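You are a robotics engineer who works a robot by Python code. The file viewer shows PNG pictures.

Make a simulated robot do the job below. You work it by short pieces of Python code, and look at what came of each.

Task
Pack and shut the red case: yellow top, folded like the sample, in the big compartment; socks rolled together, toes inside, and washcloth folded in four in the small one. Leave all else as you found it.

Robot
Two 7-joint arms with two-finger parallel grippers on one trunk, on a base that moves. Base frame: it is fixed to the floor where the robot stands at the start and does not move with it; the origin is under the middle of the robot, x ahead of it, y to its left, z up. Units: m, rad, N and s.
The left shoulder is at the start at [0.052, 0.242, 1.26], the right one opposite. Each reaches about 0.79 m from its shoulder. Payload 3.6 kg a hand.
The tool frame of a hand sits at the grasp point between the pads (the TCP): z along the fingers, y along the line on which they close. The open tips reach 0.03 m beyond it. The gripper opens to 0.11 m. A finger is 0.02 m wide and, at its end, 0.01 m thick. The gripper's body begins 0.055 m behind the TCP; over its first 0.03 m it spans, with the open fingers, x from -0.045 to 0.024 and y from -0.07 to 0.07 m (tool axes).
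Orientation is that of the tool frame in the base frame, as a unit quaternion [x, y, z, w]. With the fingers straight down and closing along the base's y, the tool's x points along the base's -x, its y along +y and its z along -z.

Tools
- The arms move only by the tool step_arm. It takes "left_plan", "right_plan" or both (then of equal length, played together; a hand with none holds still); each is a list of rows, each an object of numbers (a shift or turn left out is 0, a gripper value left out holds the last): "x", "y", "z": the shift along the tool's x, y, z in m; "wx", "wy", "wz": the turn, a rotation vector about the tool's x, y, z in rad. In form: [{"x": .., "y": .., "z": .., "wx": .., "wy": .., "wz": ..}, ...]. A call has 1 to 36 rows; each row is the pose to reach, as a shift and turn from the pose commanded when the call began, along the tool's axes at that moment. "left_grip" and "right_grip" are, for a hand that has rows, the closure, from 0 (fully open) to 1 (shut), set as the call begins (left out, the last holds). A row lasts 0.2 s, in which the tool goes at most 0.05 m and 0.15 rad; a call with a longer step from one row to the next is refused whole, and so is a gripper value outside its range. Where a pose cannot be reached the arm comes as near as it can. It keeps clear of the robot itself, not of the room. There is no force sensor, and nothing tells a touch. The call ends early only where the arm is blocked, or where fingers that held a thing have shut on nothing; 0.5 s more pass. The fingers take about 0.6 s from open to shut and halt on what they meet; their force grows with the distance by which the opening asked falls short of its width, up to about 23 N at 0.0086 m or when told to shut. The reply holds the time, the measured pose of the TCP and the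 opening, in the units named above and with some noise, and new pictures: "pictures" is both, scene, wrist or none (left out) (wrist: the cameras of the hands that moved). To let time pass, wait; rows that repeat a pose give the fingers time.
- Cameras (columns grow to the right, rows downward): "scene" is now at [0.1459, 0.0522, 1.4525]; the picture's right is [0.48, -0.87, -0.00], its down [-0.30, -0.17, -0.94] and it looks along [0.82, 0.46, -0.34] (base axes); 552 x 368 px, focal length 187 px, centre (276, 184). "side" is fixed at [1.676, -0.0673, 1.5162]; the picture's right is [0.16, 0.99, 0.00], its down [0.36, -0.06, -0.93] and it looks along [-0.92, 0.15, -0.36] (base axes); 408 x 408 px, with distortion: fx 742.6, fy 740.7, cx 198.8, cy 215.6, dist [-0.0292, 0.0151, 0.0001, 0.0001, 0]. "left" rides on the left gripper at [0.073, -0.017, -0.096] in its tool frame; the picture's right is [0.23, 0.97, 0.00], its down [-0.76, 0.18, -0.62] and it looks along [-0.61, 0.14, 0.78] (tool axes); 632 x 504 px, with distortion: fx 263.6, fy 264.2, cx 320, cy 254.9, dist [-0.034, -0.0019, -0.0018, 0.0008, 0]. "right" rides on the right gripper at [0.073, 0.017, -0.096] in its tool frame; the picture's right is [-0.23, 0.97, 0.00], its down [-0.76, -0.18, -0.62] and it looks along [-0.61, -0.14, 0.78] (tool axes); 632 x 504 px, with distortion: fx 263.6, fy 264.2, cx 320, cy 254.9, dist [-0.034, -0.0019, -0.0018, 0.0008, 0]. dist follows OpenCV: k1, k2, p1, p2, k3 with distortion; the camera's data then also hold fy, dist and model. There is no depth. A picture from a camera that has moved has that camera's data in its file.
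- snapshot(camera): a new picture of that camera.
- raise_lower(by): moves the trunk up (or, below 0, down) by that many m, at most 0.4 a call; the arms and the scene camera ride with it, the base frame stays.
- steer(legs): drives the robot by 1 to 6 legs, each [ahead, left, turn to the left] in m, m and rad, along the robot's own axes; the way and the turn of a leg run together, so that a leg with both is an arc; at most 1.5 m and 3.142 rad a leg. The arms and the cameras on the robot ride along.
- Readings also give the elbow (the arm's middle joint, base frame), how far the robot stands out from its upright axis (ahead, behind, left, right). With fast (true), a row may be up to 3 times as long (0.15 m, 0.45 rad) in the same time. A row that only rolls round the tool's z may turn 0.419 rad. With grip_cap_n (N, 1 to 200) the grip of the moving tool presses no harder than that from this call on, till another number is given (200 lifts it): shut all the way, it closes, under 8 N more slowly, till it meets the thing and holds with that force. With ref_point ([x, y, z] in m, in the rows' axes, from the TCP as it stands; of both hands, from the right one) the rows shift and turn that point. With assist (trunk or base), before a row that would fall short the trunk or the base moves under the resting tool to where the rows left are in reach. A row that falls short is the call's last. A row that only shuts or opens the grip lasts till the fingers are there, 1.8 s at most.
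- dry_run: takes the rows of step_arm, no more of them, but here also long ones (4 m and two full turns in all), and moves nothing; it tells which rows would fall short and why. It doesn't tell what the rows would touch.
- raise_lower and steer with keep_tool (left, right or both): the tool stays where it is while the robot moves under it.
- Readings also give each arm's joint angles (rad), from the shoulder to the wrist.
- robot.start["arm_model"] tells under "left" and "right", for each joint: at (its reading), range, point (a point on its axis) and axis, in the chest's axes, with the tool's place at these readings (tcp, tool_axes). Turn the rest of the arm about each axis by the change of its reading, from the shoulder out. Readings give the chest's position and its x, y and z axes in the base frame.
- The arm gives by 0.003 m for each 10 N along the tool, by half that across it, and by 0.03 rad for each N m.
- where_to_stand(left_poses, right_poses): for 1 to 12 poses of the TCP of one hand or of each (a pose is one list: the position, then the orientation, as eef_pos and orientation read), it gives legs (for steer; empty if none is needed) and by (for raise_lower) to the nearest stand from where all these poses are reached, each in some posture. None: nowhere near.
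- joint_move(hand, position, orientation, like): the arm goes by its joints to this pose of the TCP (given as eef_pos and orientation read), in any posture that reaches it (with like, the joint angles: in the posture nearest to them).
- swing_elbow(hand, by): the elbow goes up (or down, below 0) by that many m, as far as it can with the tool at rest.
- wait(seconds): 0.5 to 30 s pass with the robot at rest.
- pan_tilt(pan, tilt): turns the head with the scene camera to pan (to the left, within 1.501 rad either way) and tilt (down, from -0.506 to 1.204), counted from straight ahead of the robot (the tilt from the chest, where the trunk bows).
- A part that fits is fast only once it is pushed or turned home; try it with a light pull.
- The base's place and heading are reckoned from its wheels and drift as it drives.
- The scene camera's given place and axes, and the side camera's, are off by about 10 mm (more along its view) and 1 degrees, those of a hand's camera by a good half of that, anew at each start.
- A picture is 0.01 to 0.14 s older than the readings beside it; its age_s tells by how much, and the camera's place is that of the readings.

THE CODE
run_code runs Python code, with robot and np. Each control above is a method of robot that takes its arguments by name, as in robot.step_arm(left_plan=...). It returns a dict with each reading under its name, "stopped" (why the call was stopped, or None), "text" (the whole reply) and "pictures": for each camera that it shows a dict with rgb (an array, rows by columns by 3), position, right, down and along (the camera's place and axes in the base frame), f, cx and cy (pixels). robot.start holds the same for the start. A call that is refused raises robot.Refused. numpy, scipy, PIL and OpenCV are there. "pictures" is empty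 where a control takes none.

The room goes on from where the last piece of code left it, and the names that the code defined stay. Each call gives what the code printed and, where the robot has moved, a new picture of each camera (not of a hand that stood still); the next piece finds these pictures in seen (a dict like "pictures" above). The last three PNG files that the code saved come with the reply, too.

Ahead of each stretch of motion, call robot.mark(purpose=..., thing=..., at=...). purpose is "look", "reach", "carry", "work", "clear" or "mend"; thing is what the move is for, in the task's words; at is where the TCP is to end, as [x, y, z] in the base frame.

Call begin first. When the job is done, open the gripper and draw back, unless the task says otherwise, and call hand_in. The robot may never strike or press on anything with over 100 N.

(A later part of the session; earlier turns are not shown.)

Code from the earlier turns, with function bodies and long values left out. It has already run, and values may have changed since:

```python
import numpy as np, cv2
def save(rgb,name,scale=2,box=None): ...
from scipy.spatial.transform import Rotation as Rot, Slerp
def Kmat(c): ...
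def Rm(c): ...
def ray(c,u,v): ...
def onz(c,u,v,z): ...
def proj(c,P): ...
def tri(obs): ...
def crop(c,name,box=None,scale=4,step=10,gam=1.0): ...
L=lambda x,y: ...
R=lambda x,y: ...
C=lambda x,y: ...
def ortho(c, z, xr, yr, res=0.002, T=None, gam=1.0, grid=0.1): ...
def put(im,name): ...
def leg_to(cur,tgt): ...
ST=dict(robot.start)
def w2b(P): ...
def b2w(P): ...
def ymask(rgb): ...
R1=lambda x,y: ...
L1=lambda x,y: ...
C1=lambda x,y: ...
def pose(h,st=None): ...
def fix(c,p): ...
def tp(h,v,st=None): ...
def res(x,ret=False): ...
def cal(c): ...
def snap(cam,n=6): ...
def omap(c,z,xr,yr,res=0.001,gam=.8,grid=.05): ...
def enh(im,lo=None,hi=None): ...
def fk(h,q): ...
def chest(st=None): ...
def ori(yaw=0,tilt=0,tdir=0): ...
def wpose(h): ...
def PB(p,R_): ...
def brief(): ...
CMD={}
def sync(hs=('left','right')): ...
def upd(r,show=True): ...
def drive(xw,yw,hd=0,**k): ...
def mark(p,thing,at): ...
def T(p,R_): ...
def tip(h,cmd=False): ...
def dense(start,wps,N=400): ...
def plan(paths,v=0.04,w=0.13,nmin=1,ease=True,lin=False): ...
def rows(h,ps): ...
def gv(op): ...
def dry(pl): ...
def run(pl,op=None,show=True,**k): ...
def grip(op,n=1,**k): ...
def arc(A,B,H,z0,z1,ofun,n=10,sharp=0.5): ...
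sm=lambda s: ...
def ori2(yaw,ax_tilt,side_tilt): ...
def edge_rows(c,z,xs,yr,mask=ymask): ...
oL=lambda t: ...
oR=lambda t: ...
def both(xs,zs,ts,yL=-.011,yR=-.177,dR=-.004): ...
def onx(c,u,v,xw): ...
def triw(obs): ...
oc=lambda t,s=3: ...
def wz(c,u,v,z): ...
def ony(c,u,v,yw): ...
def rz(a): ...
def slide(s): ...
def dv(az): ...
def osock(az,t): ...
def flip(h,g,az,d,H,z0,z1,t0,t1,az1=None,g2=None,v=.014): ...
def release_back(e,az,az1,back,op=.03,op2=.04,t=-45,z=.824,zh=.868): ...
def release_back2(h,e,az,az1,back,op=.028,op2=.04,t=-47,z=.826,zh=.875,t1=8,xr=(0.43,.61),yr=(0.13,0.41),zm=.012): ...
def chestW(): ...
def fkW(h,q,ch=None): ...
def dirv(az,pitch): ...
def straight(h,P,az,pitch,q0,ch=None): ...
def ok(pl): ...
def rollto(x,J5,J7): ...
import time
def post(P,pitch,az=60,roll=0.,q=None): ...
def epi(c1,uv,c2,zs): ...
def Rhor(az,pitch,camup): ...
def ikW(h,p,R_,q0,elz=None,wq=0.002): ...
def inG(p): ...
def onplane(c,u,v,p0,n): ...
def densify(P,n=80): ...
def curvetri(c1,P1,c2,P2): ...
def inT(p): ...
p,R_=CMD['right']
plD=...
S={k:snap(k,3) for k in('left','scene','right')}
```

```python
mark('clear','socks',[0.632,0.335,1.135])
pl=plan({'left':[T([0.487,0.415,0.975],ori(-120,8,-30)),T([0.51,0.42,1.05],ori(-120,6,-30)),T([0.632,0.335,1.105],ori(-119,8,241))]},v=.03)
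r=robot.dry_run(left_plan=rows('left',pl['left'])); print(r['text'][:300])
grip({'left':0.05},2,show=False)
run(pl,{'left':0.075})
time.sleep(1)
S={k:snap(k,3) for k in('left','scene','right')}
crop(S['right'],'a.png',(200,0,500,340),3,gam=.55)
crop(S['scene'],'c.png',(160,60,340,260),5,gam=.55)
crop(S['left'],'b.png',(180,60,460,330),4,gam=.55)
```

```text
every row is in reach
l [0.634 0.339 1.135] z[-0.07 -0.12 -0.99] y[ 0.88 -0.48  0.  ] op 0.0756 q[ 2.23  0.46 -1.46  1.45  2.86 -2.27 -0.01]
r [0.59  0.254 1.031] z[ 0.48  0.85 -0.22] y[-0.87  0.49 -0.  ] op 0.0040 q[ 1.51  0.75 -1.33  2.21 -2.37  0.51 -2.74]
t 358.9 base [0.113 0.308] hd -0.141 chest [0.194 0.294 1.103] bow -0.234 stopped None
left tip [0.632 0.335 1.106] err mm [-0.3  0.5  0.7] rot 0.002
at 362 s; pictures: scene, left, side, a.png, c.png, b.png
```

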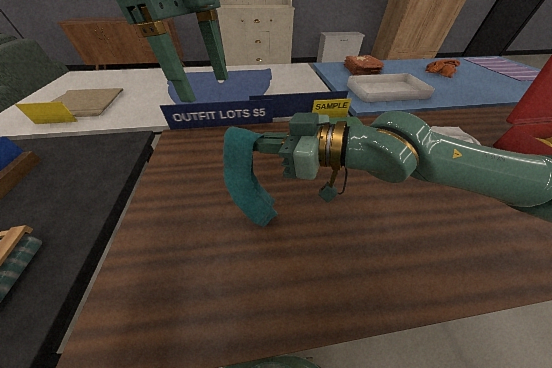

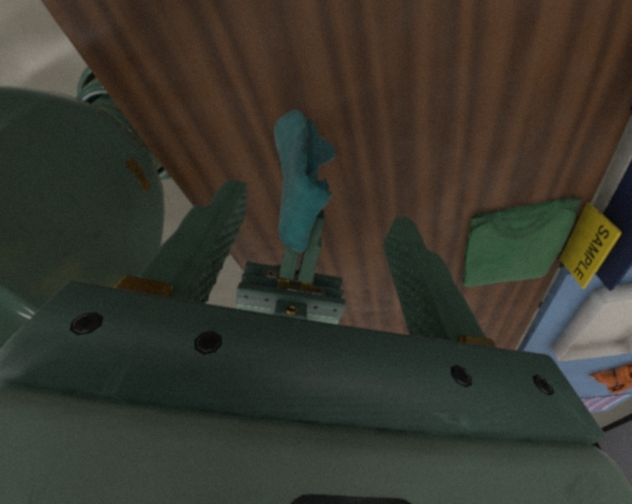

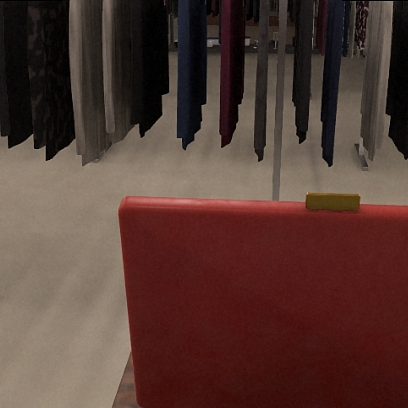

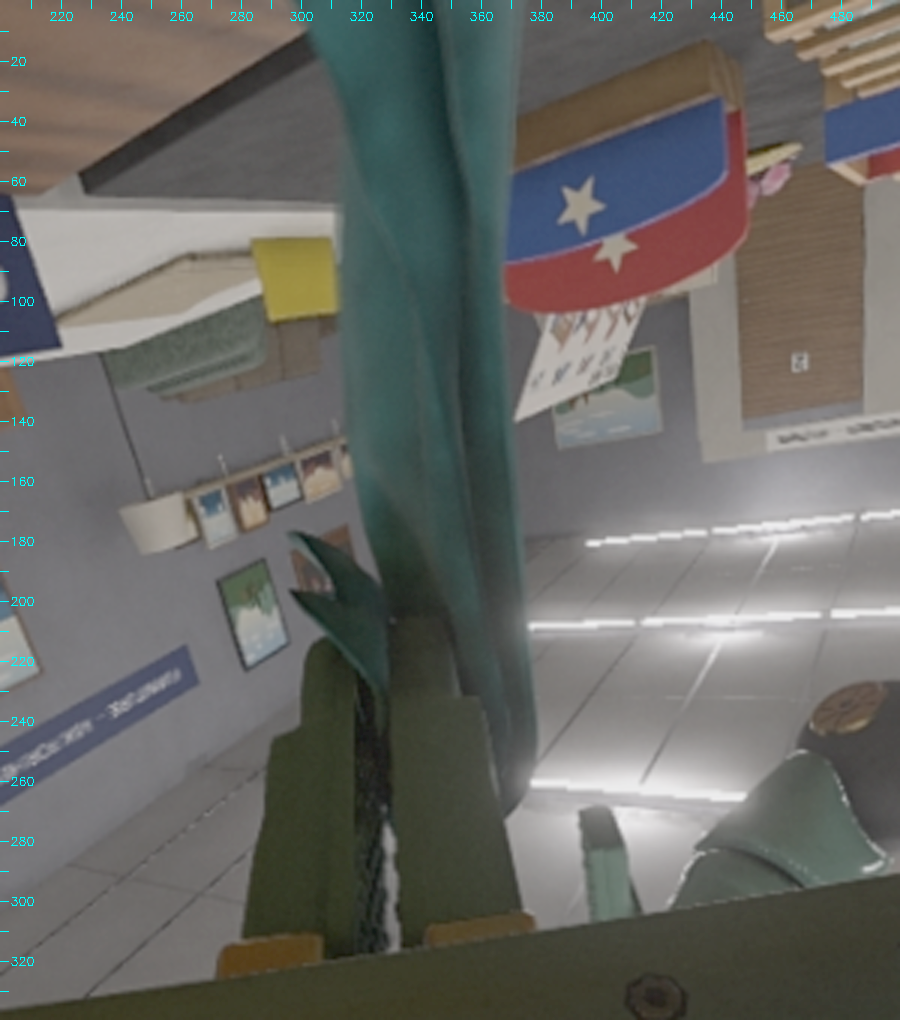

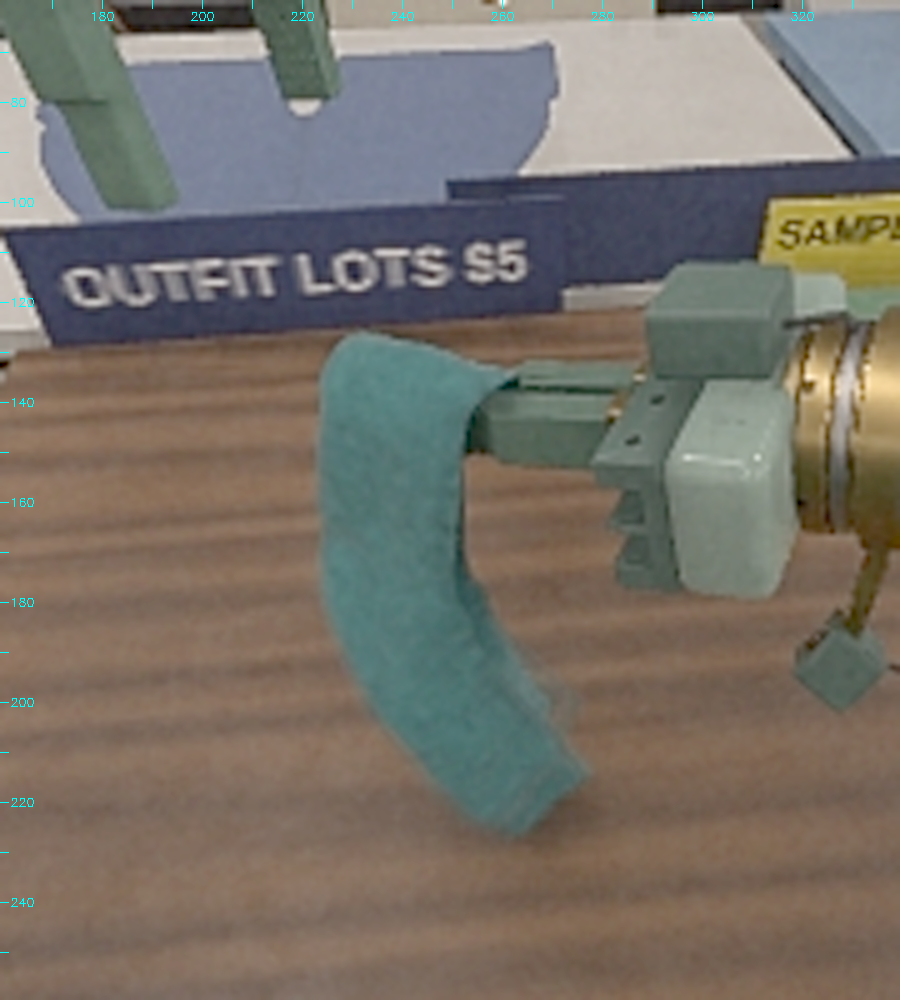

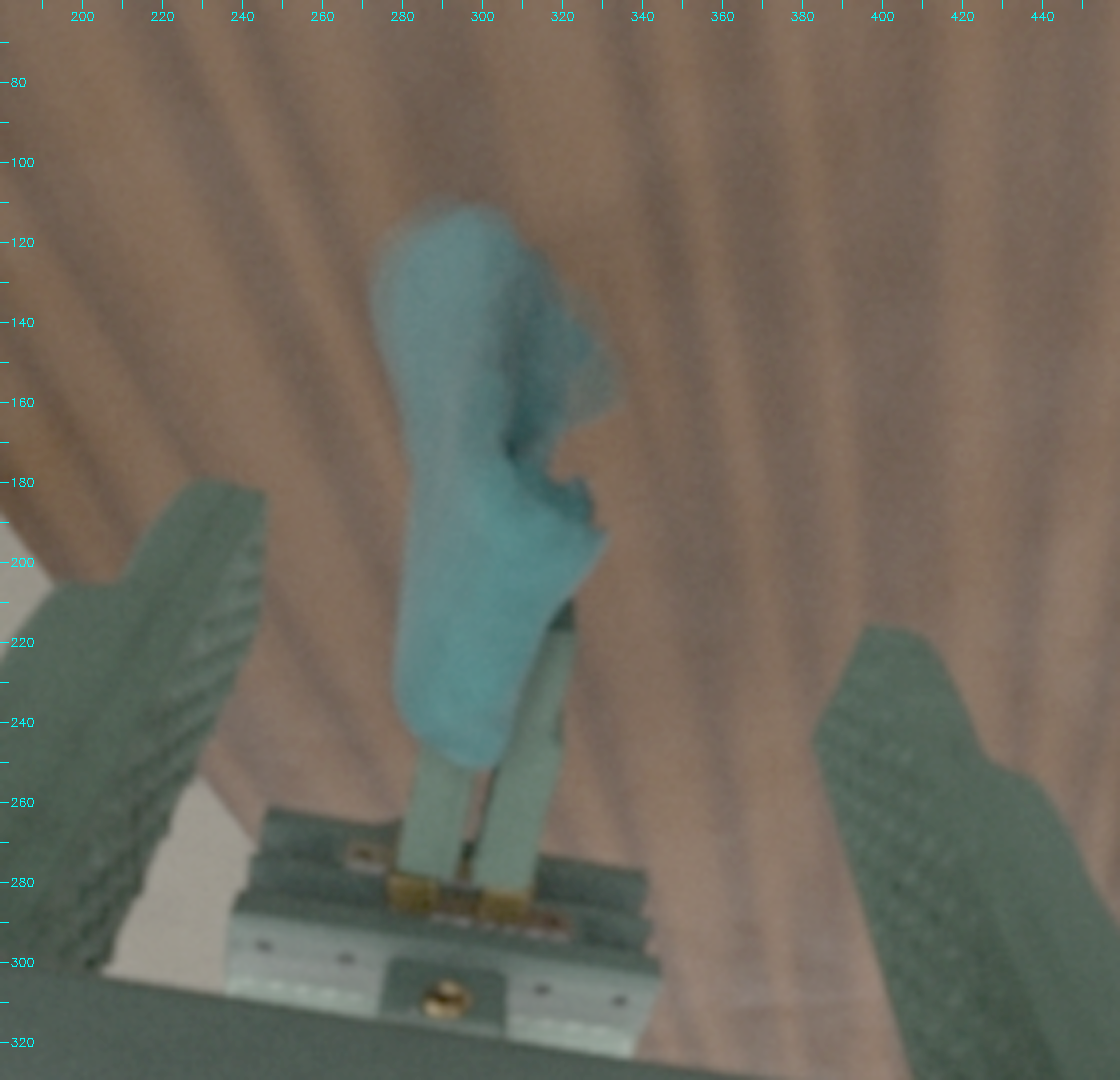

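```python
def spost(P,pitch,q=None):
    return straight('right',np.array(P),65,pitch,ST['right_joint angles'] if q is None else q)
def rollang(R_):
    "spin about tool z measured from camera-down, clockwise seen from behind"
    z=R_.apply([0,0,1]); dn=np.array([0,0,-1.])+z*z[2]; dn/=np.linalg.norm(dn); x=R_.apply([1,0,0])
    return np.degrees(np.arctan2(np.cross(dn,x)@z,dn@x))
Pw=np.array([0.595,0.252,1.025])
def windq(pitch,spin,J5):
    x=spost(Pw,pitch)
    a0=rollang(fkW('right',list(x)+[-2.4,0,-2.5])[1])
    J7=-2.5+np.radians(spin-a0)-(J5+2.4)
    q=np.r_[x,J5,0,J7]; p,R_,pts=fkW('right',q); d=R_.apply([0,0,1])
    print('q',q,'p',p,'az %.0f pitch %.0f'%(np.degrees(np.arctan2(d[1],d[0])),-np.degrees(np.arcsin(d[2]))),'elbow',pts[3],'roll',round(rollang(R_)))
    return q,p,R_
def jmove(q,p,R_):
    a=PB(p,R_); r=upd(robot.joint_move(hand='right',position=a[:3],orientation=a[3:],like=[float(k) for k in q]),False); sync(['right']); brief(); print(r['text'][:200] if r['stopped'] else '',ST["right joints allow a turn about the tool's z of"]); return r
q,p,R_=windq(-7,30,-2.2)
mark('work','socks',p)
jmove(q,p,R_)
def views():
    S={k:snap(k,3) for k in('left','scene','right')}
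    crop(S['right'],'a.png',(200,80,480,340),4,gam=.5)
    crop(S['scene'],'c.png',(180,80,320,240),6,gam=.55)
    crop(S['left'],'b.png',(200,80,420,320),4,gam=.55)
    return S
time.sleep(1); S=views()
```

```text
q [ 1.264  0.745 -1.27   2.099 -2.2    0.    -2.369] p [0.595 0.252 1.025] az 65 pitch -7 elbow [ 0.368 -0.167  0.977] roll 30
l [0.634 0.339 1.135] z[-0.06 -0.12 -0.99] y[ 0.88 -0.48  0.  ] op 0.0756 q[ 2.23  0.46 -1.46  1.45  2.86 -2.27 -0.01]
r [0.596 0.251 1.026] z[0.42 0.9  0.12] y[-0.81  0.32  0.5 ] op 0.0040 q[ 2.02  0.66 -2.15  2.1  -1.22 -0.7  -2.67]
t 364.4 base [0.113 0.308] hd -0.141 chest [0.194 0.294 1.102] bow -0.235 stopped None
 [6.283, -1.047]
at 367 s; pictures: scene, right, side, a.png, c.png, b.png
```

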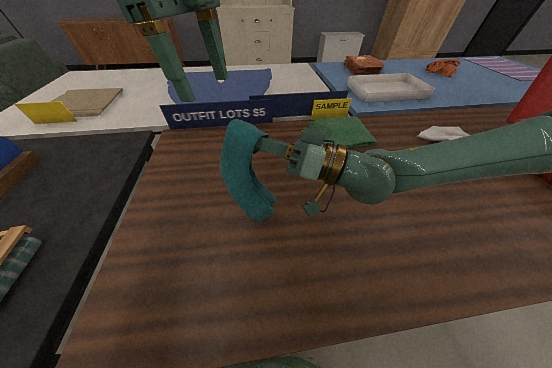

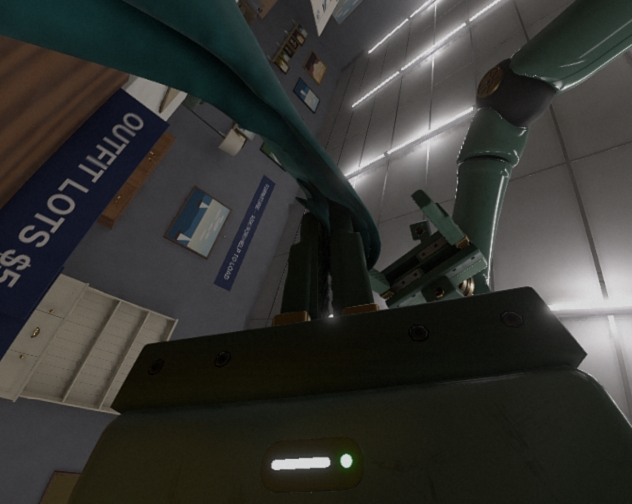

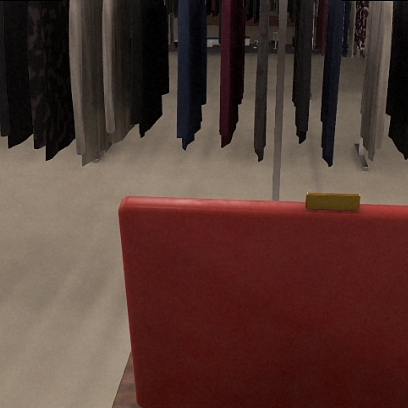

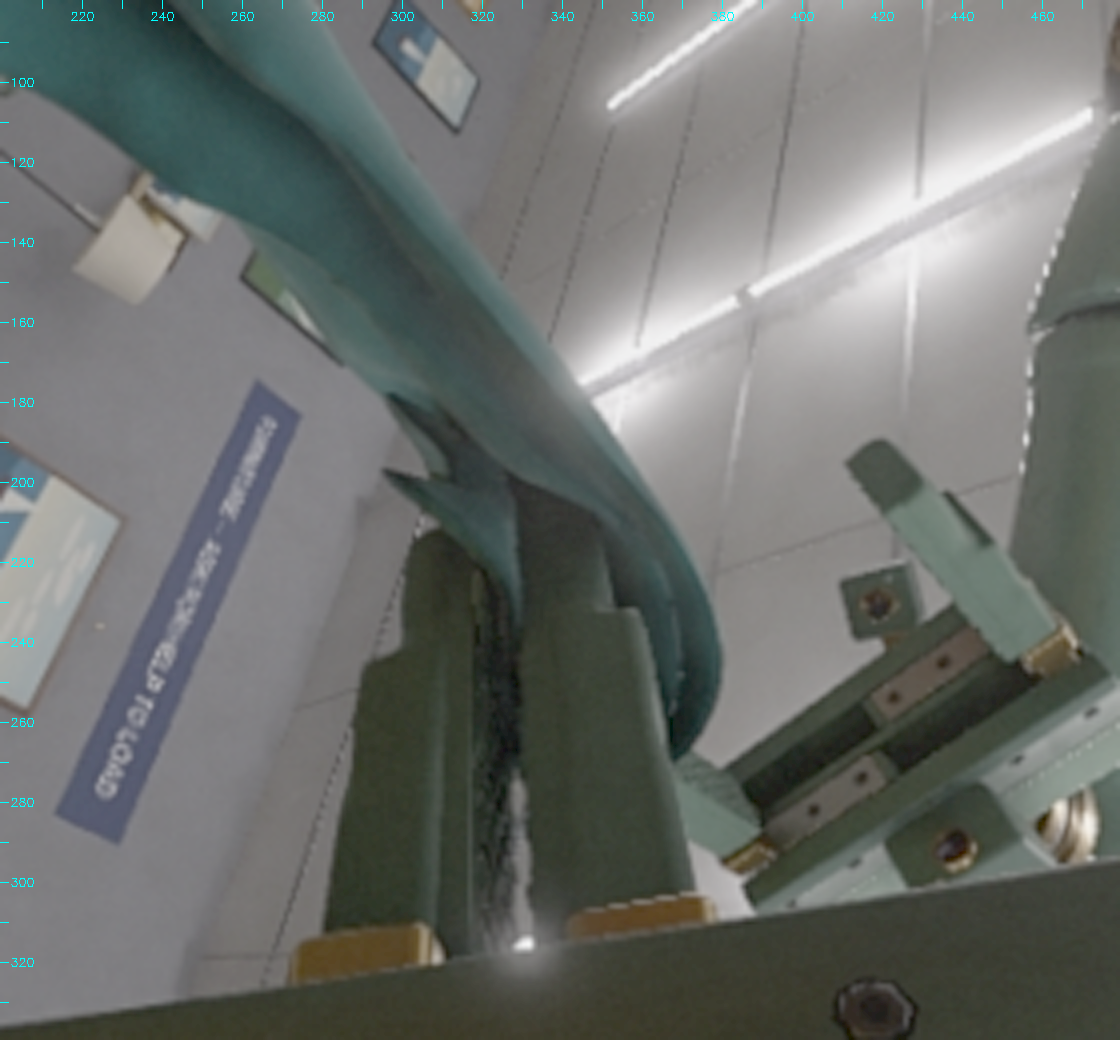

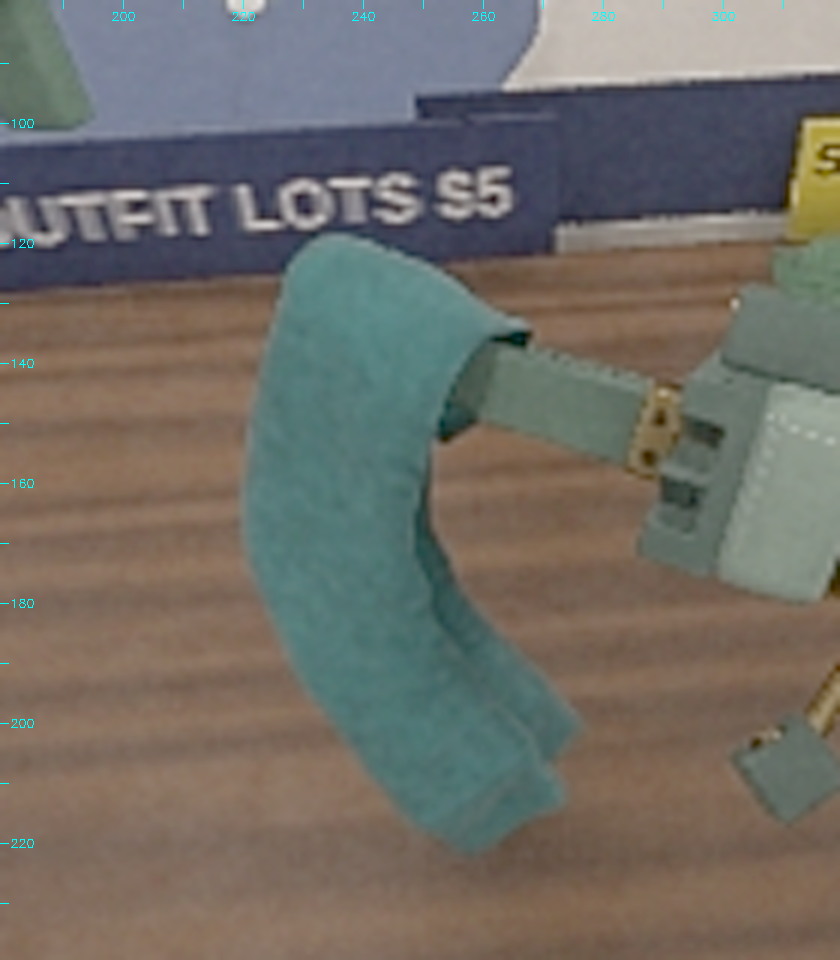

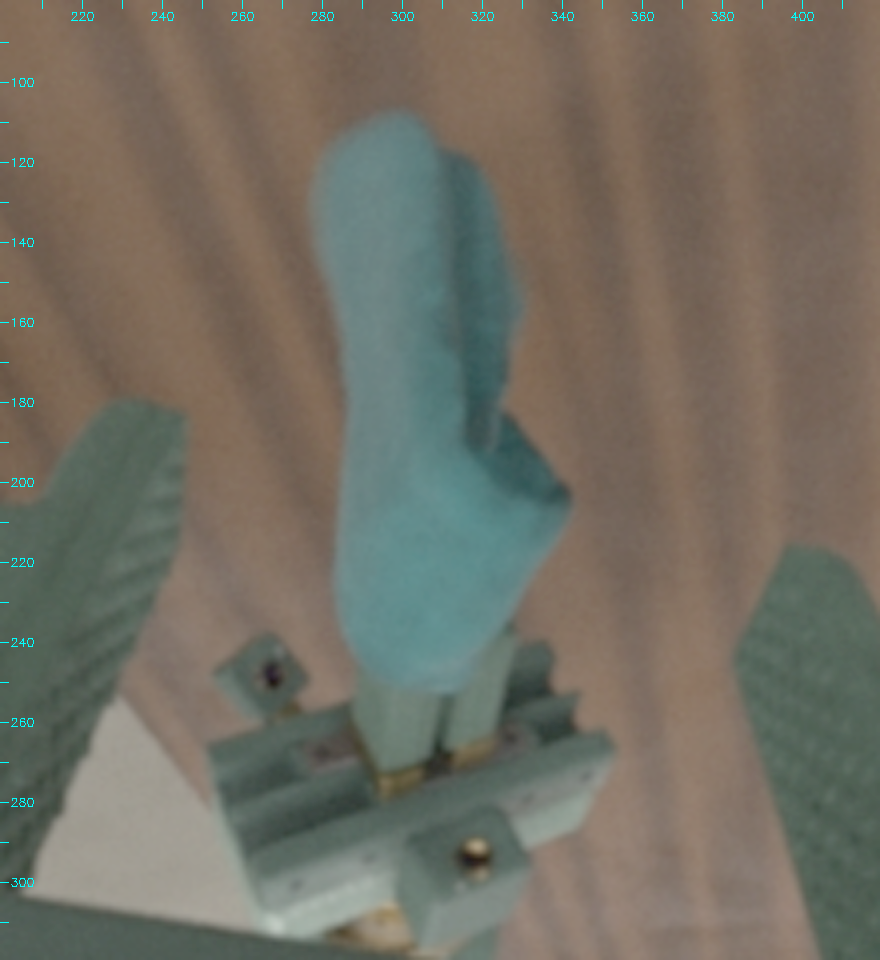

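```python
cs,cl,cr=S['scene'],S['left'],S['right']
pT,RT=wpose('right')
zA=RT.apply([0,0,1]); dn=np.array([0,0,-1.])+zA*zA[2]; dn/=np.linalg.norm(dn); lf=np.cross(zA,dn)
def inA(p): d=p-pT; return np.round(np.array([d@dn,d@lf,d@zA-0.03])*1000)
for nm,P1,P2 in [('near',[(264,135),(258,139),(254,146),(251,155),(249,165),(250,178),(256,190)],[(371,270),(379,255),(379,235),(370,210),(345,175),(320,143),(300,120),(270,95),(245,75),(200,40)])]:
    print(nm,[(inA(p).tolist(),round(e,1)) for p,e in curvetri(cs,P1,cr,P2)])
for nm,pts in [('near',[(258,139),(254,146),(251,155),(249,165),(250,178),(256,190),(273,212)]),('far',[(228,125),(224,140),(220,160),(222,175),(232,195),(250,218)])]:
    print(nm,[inA(onplane(cs,u,v,pT+0.016*lf,lf)).tolist() for u,v in pts])
```

```text
near [([-19.0, 10.0, -32.0], np.float64(3.5)), ([-16.0, 19.0, -27.0], np.float64(1.6)), ([-4.0, 26.0, -22.0], np.float64(1.5)), ([13.0, 29.0, -19.0], np.float64(0.1)), ([37.0, 31.0, -16.0], np.float64(0.2)), ([75.0, 28.0, -18.0], np.float64(0.8)), ([88.0, 35.0, -36.0], np.float64(29.3))]
near [[-14.0, 16.0, -25.0], [3.0, 16.0, -19.0], [26.0, 16.0, -14.0], [53.0, 16.0, -10.0], [90.0, 16.0, -13.0], [123.0, 16.0, -28.0], [188.0, 16.0, -75.0]]
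far [[-23.0, 16.0, 27.0], [11.0, 16.0, 38.0], [65.0, 16.0, 52.0], [111.0, 16.0, 52.0], [175.0, 16.0, 32.0], [257.0, 16.0, -16.0]]
at 367 s; pictures: none, as the robot has not moved
```

```python
def Rw(az,pitch,spin): return Rhor(az,pitch,False)*Rot.from_rotvec([0,0,np.radians(spin)])
print(rollang(Rw(65,-7,30)),rollang(CMD['right'][1]))
tipW=tip('right',True)
def wind(seq,v=.03,w=.145,az=65):
    wp=[T(tipW,Rw(az,p,s)) for p,s in seq]
    pl=plan({'right':wp},v=v,w=w)
    r=robot.dry_run(right_plan=rows('right',pl['right'][:36])); print(len(pl['right']),r['text'][:250])
    return pl,'every row' in r['text']
pl,good=wind([(-18,55),(-20,100),(-20,150)])
if good:
    mark('work','socks',CMD['right'][0]); run(pl); time.sleep(1); S=views()
```

```text
29.999999999999993 29.97434708434345
16 every row is in reach
l [0.634 0.339 1.135] z[-0.06 -0.12 -0.99] y[ 0.88 -0.48  0.  ] op 0.0756 q[ 2.23  0.46 -1.46  1.45  2.86 -2.27 -0.01]
r [0.596 0.253 1.019] z[0.39 0.85 0.34] y[ 0.72 -0.52  0.47] op 0.0038 q[ 1.71  0.67 -1.94  2.01 -1.44 -0.83 -0.48]
t 370.7 base [0.113 0.308] hd -0.141 chest [0.194 0.294 1.102] bow -0.234 stopped None
right tip [0.608 0.279 1.029] err mm [-0.2  0.6 -0.2] rot 0.007
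at 374 s; pictures: scene, right, side, a.png, c.png, b.png
```

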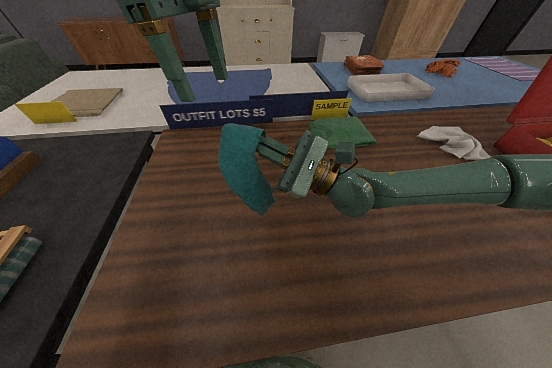

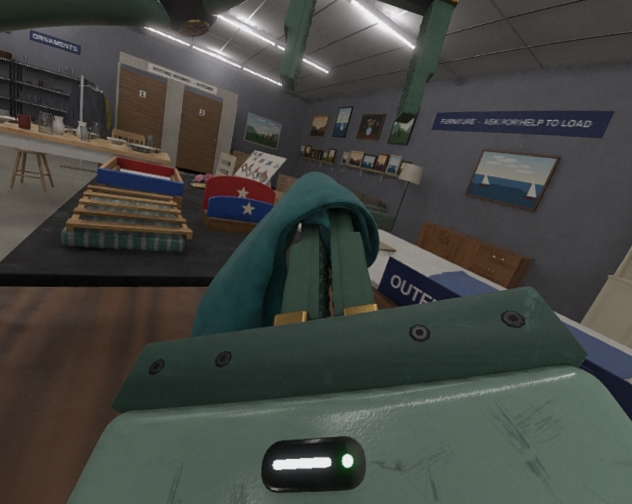

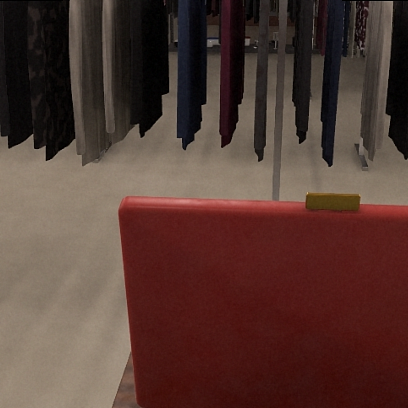

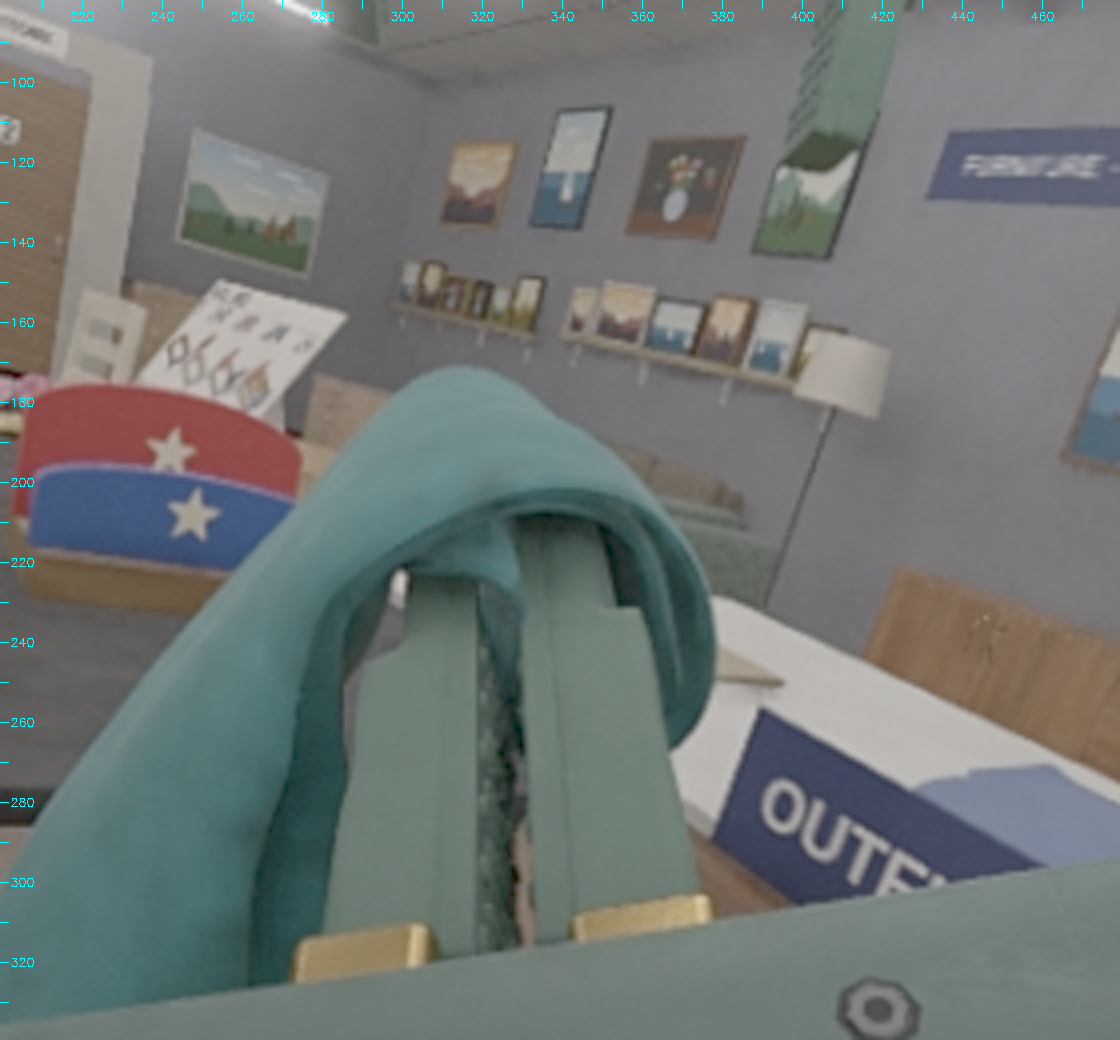

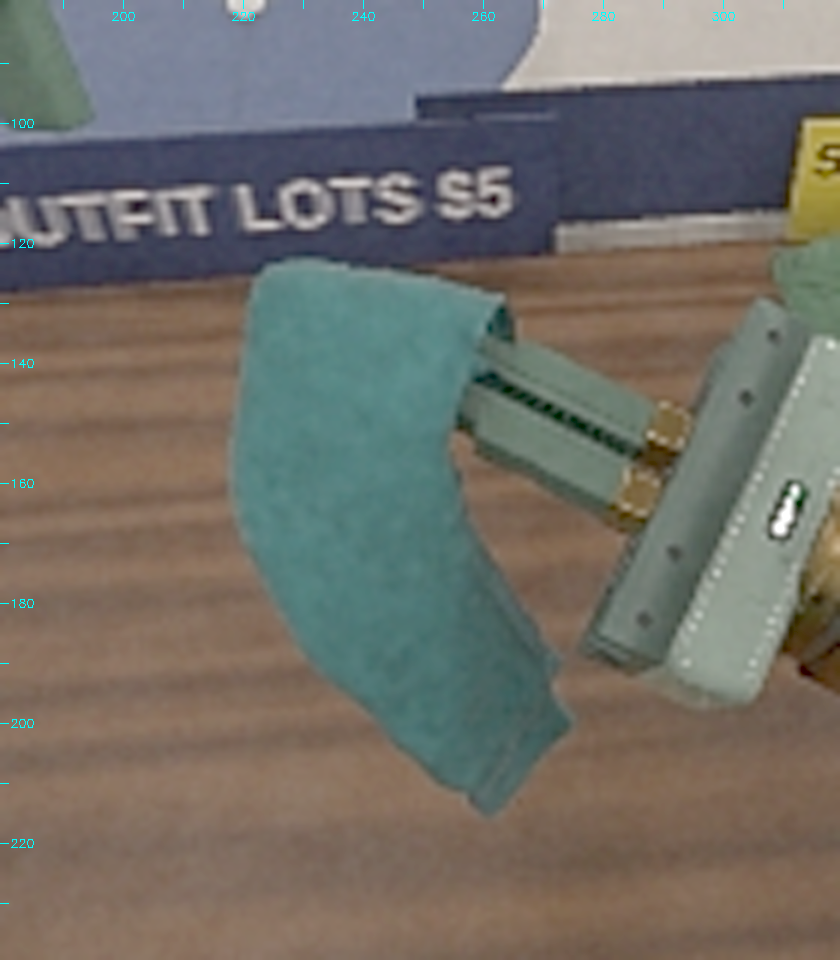

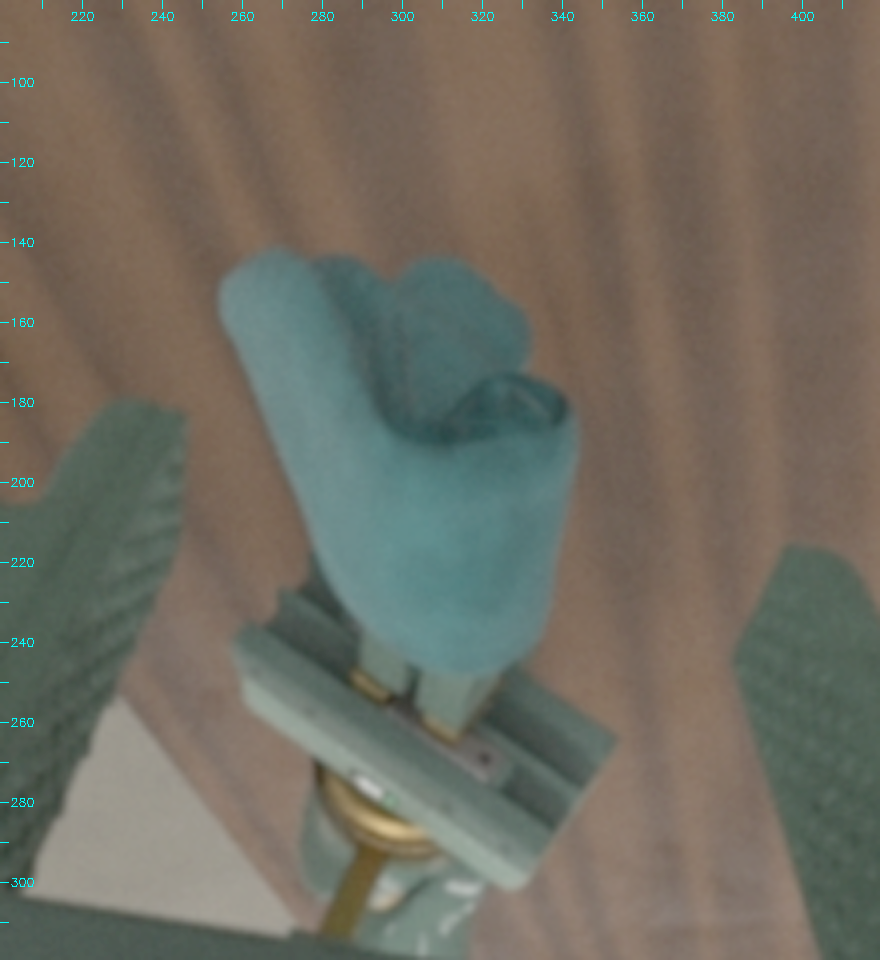

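```python
pl,good=wind([(-12,185),(-2,225),(8,265)])
if good:
    mark('work','socks',CMD['right'][0]); run(pl); time.sleep(1); S=views()
```

```text
16 every row is in reach
l [0.634 0.339 1.135] z[-0.06 -0.12 -0.99] y[ 0.88 -0.48  0.  ] op 0.0756 q[ 2.23  0.46 -1.46  1.45  2.86 -2.27 -0.01]
r [0.595 0.252 1.034] z[ 0.42  0.9  -0.14] y[ 0.02 -0.16 -0.99] op 0.0038 q[ 1.96  0.76 -1.88  2.14 -0.71 -0.16  0.7 ]
t 381.8 base [0.113 0.308] hd -0.141 chest [0.194 0.294 1.102] bow -0.234 stopped None
right tip [0.608 0.279 1.03 ] err mm [-0.3  0.6  0.3] rot 0.003
at 385 s; pictures: scene, right, side, a.png, c.png, b.png
```

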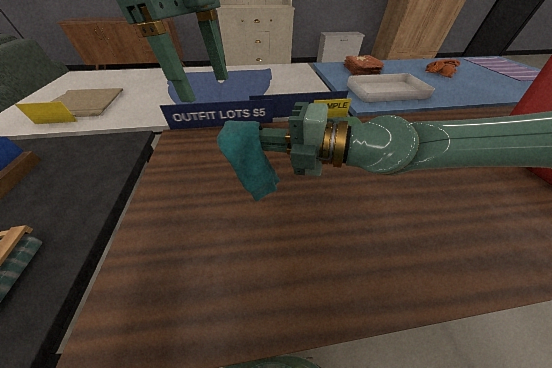

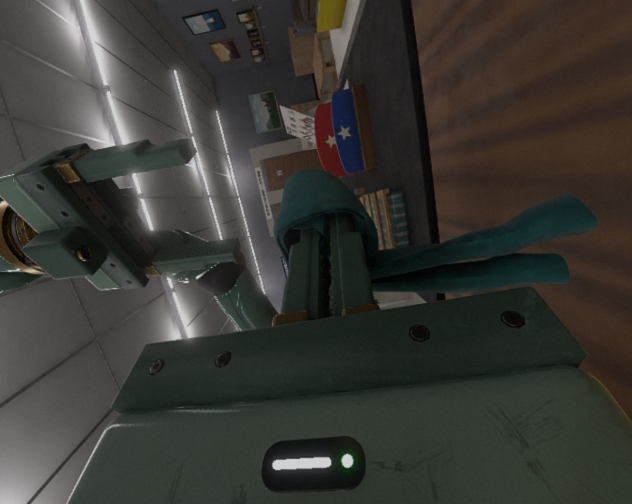

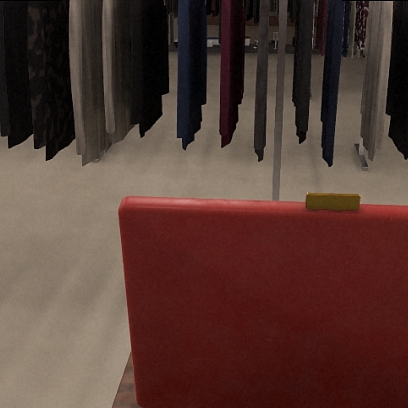

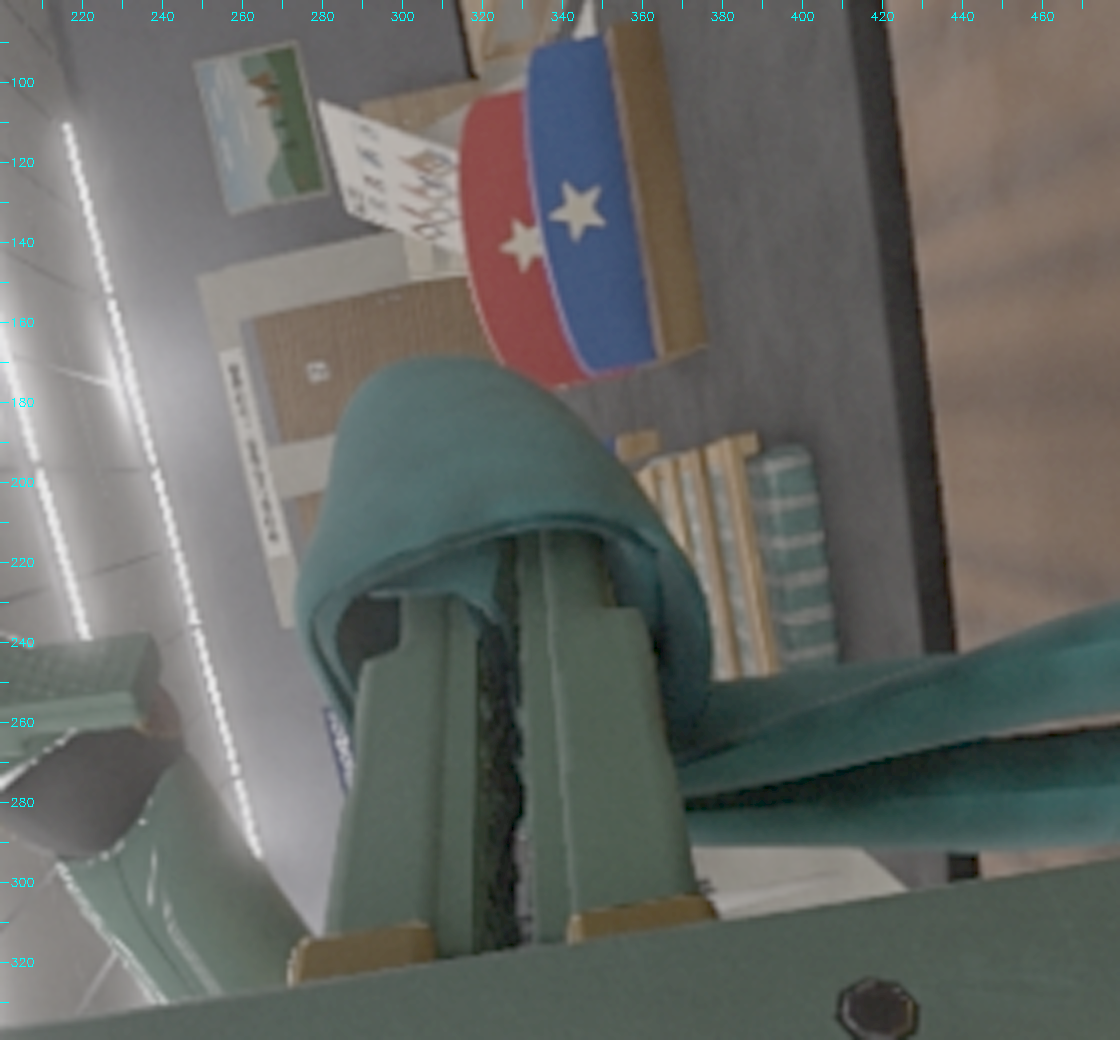

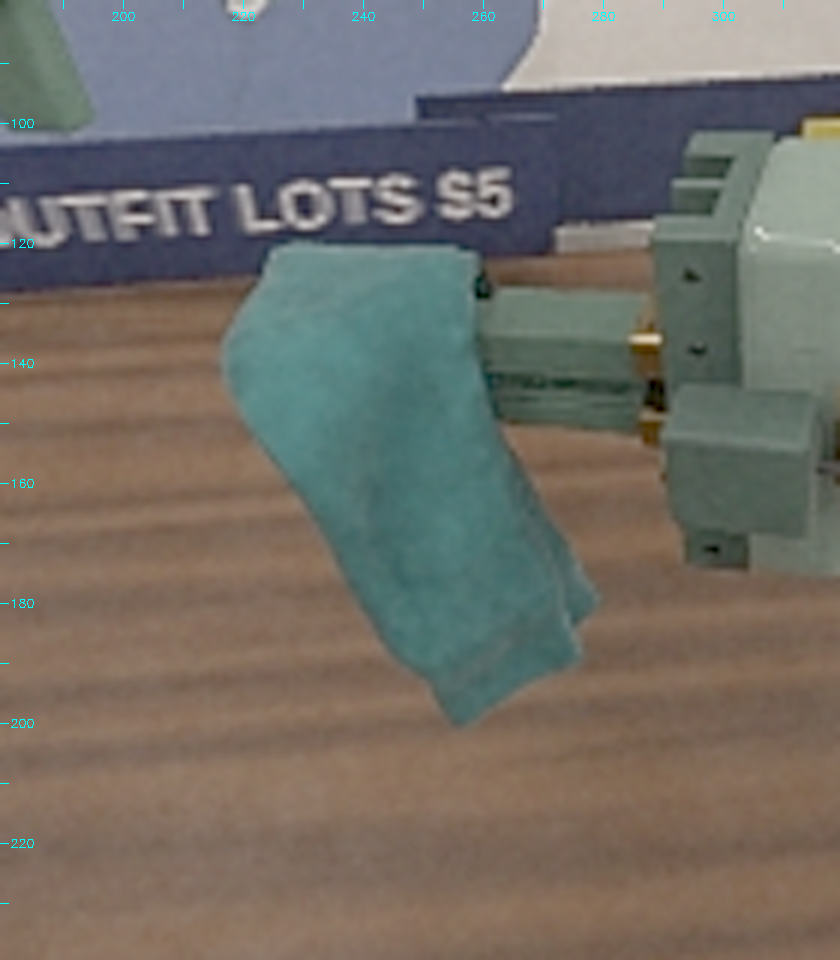

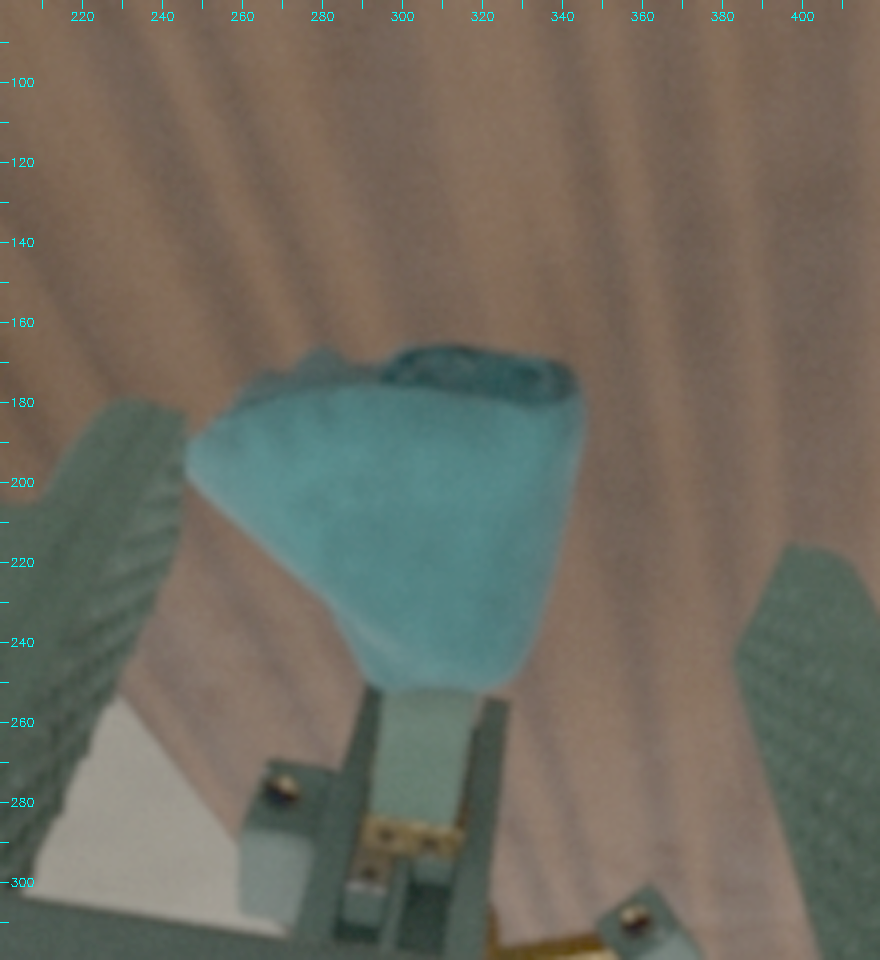

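```python
pl,good=wind([(9,305),(10,345),(10,390)])
if good:
    mark('work','socks',CMD['right'][0]); run(pl); time.sleep(1); S=views()
    print(ST["right joints allow a turn about the tool's z of"])
```

```text
17 every row is in reach
l [0.634 0.339 1.135] z[-0.06 -0.12 -0.99] y[ 0.88 -0.48  0.  ] op 0.0756 q[ 2.23  0.46 -1.46  1.45  2.86 -2.27 -0.01]
r [0.596 0.252 1.035] z[ 0.41  0.9  -0.17] y[-0.75  0.44  0.5 ] op 0.0038 q[ 1.86  0.77 -1.74  2.14  0.46 -0.11  1.67]
t 393.2 base [0.113 0.308] hd -0.141 chest [0.194 0.294 1.102] bow -0.234 stopped None
right tip [0.608 0.279 1.029] err mm [0.3 0.5 0.1] rot 0.008
[2.269, -6.283]
at 394 s; pictures: scene, right, side, a.png, c.png, b.png
```

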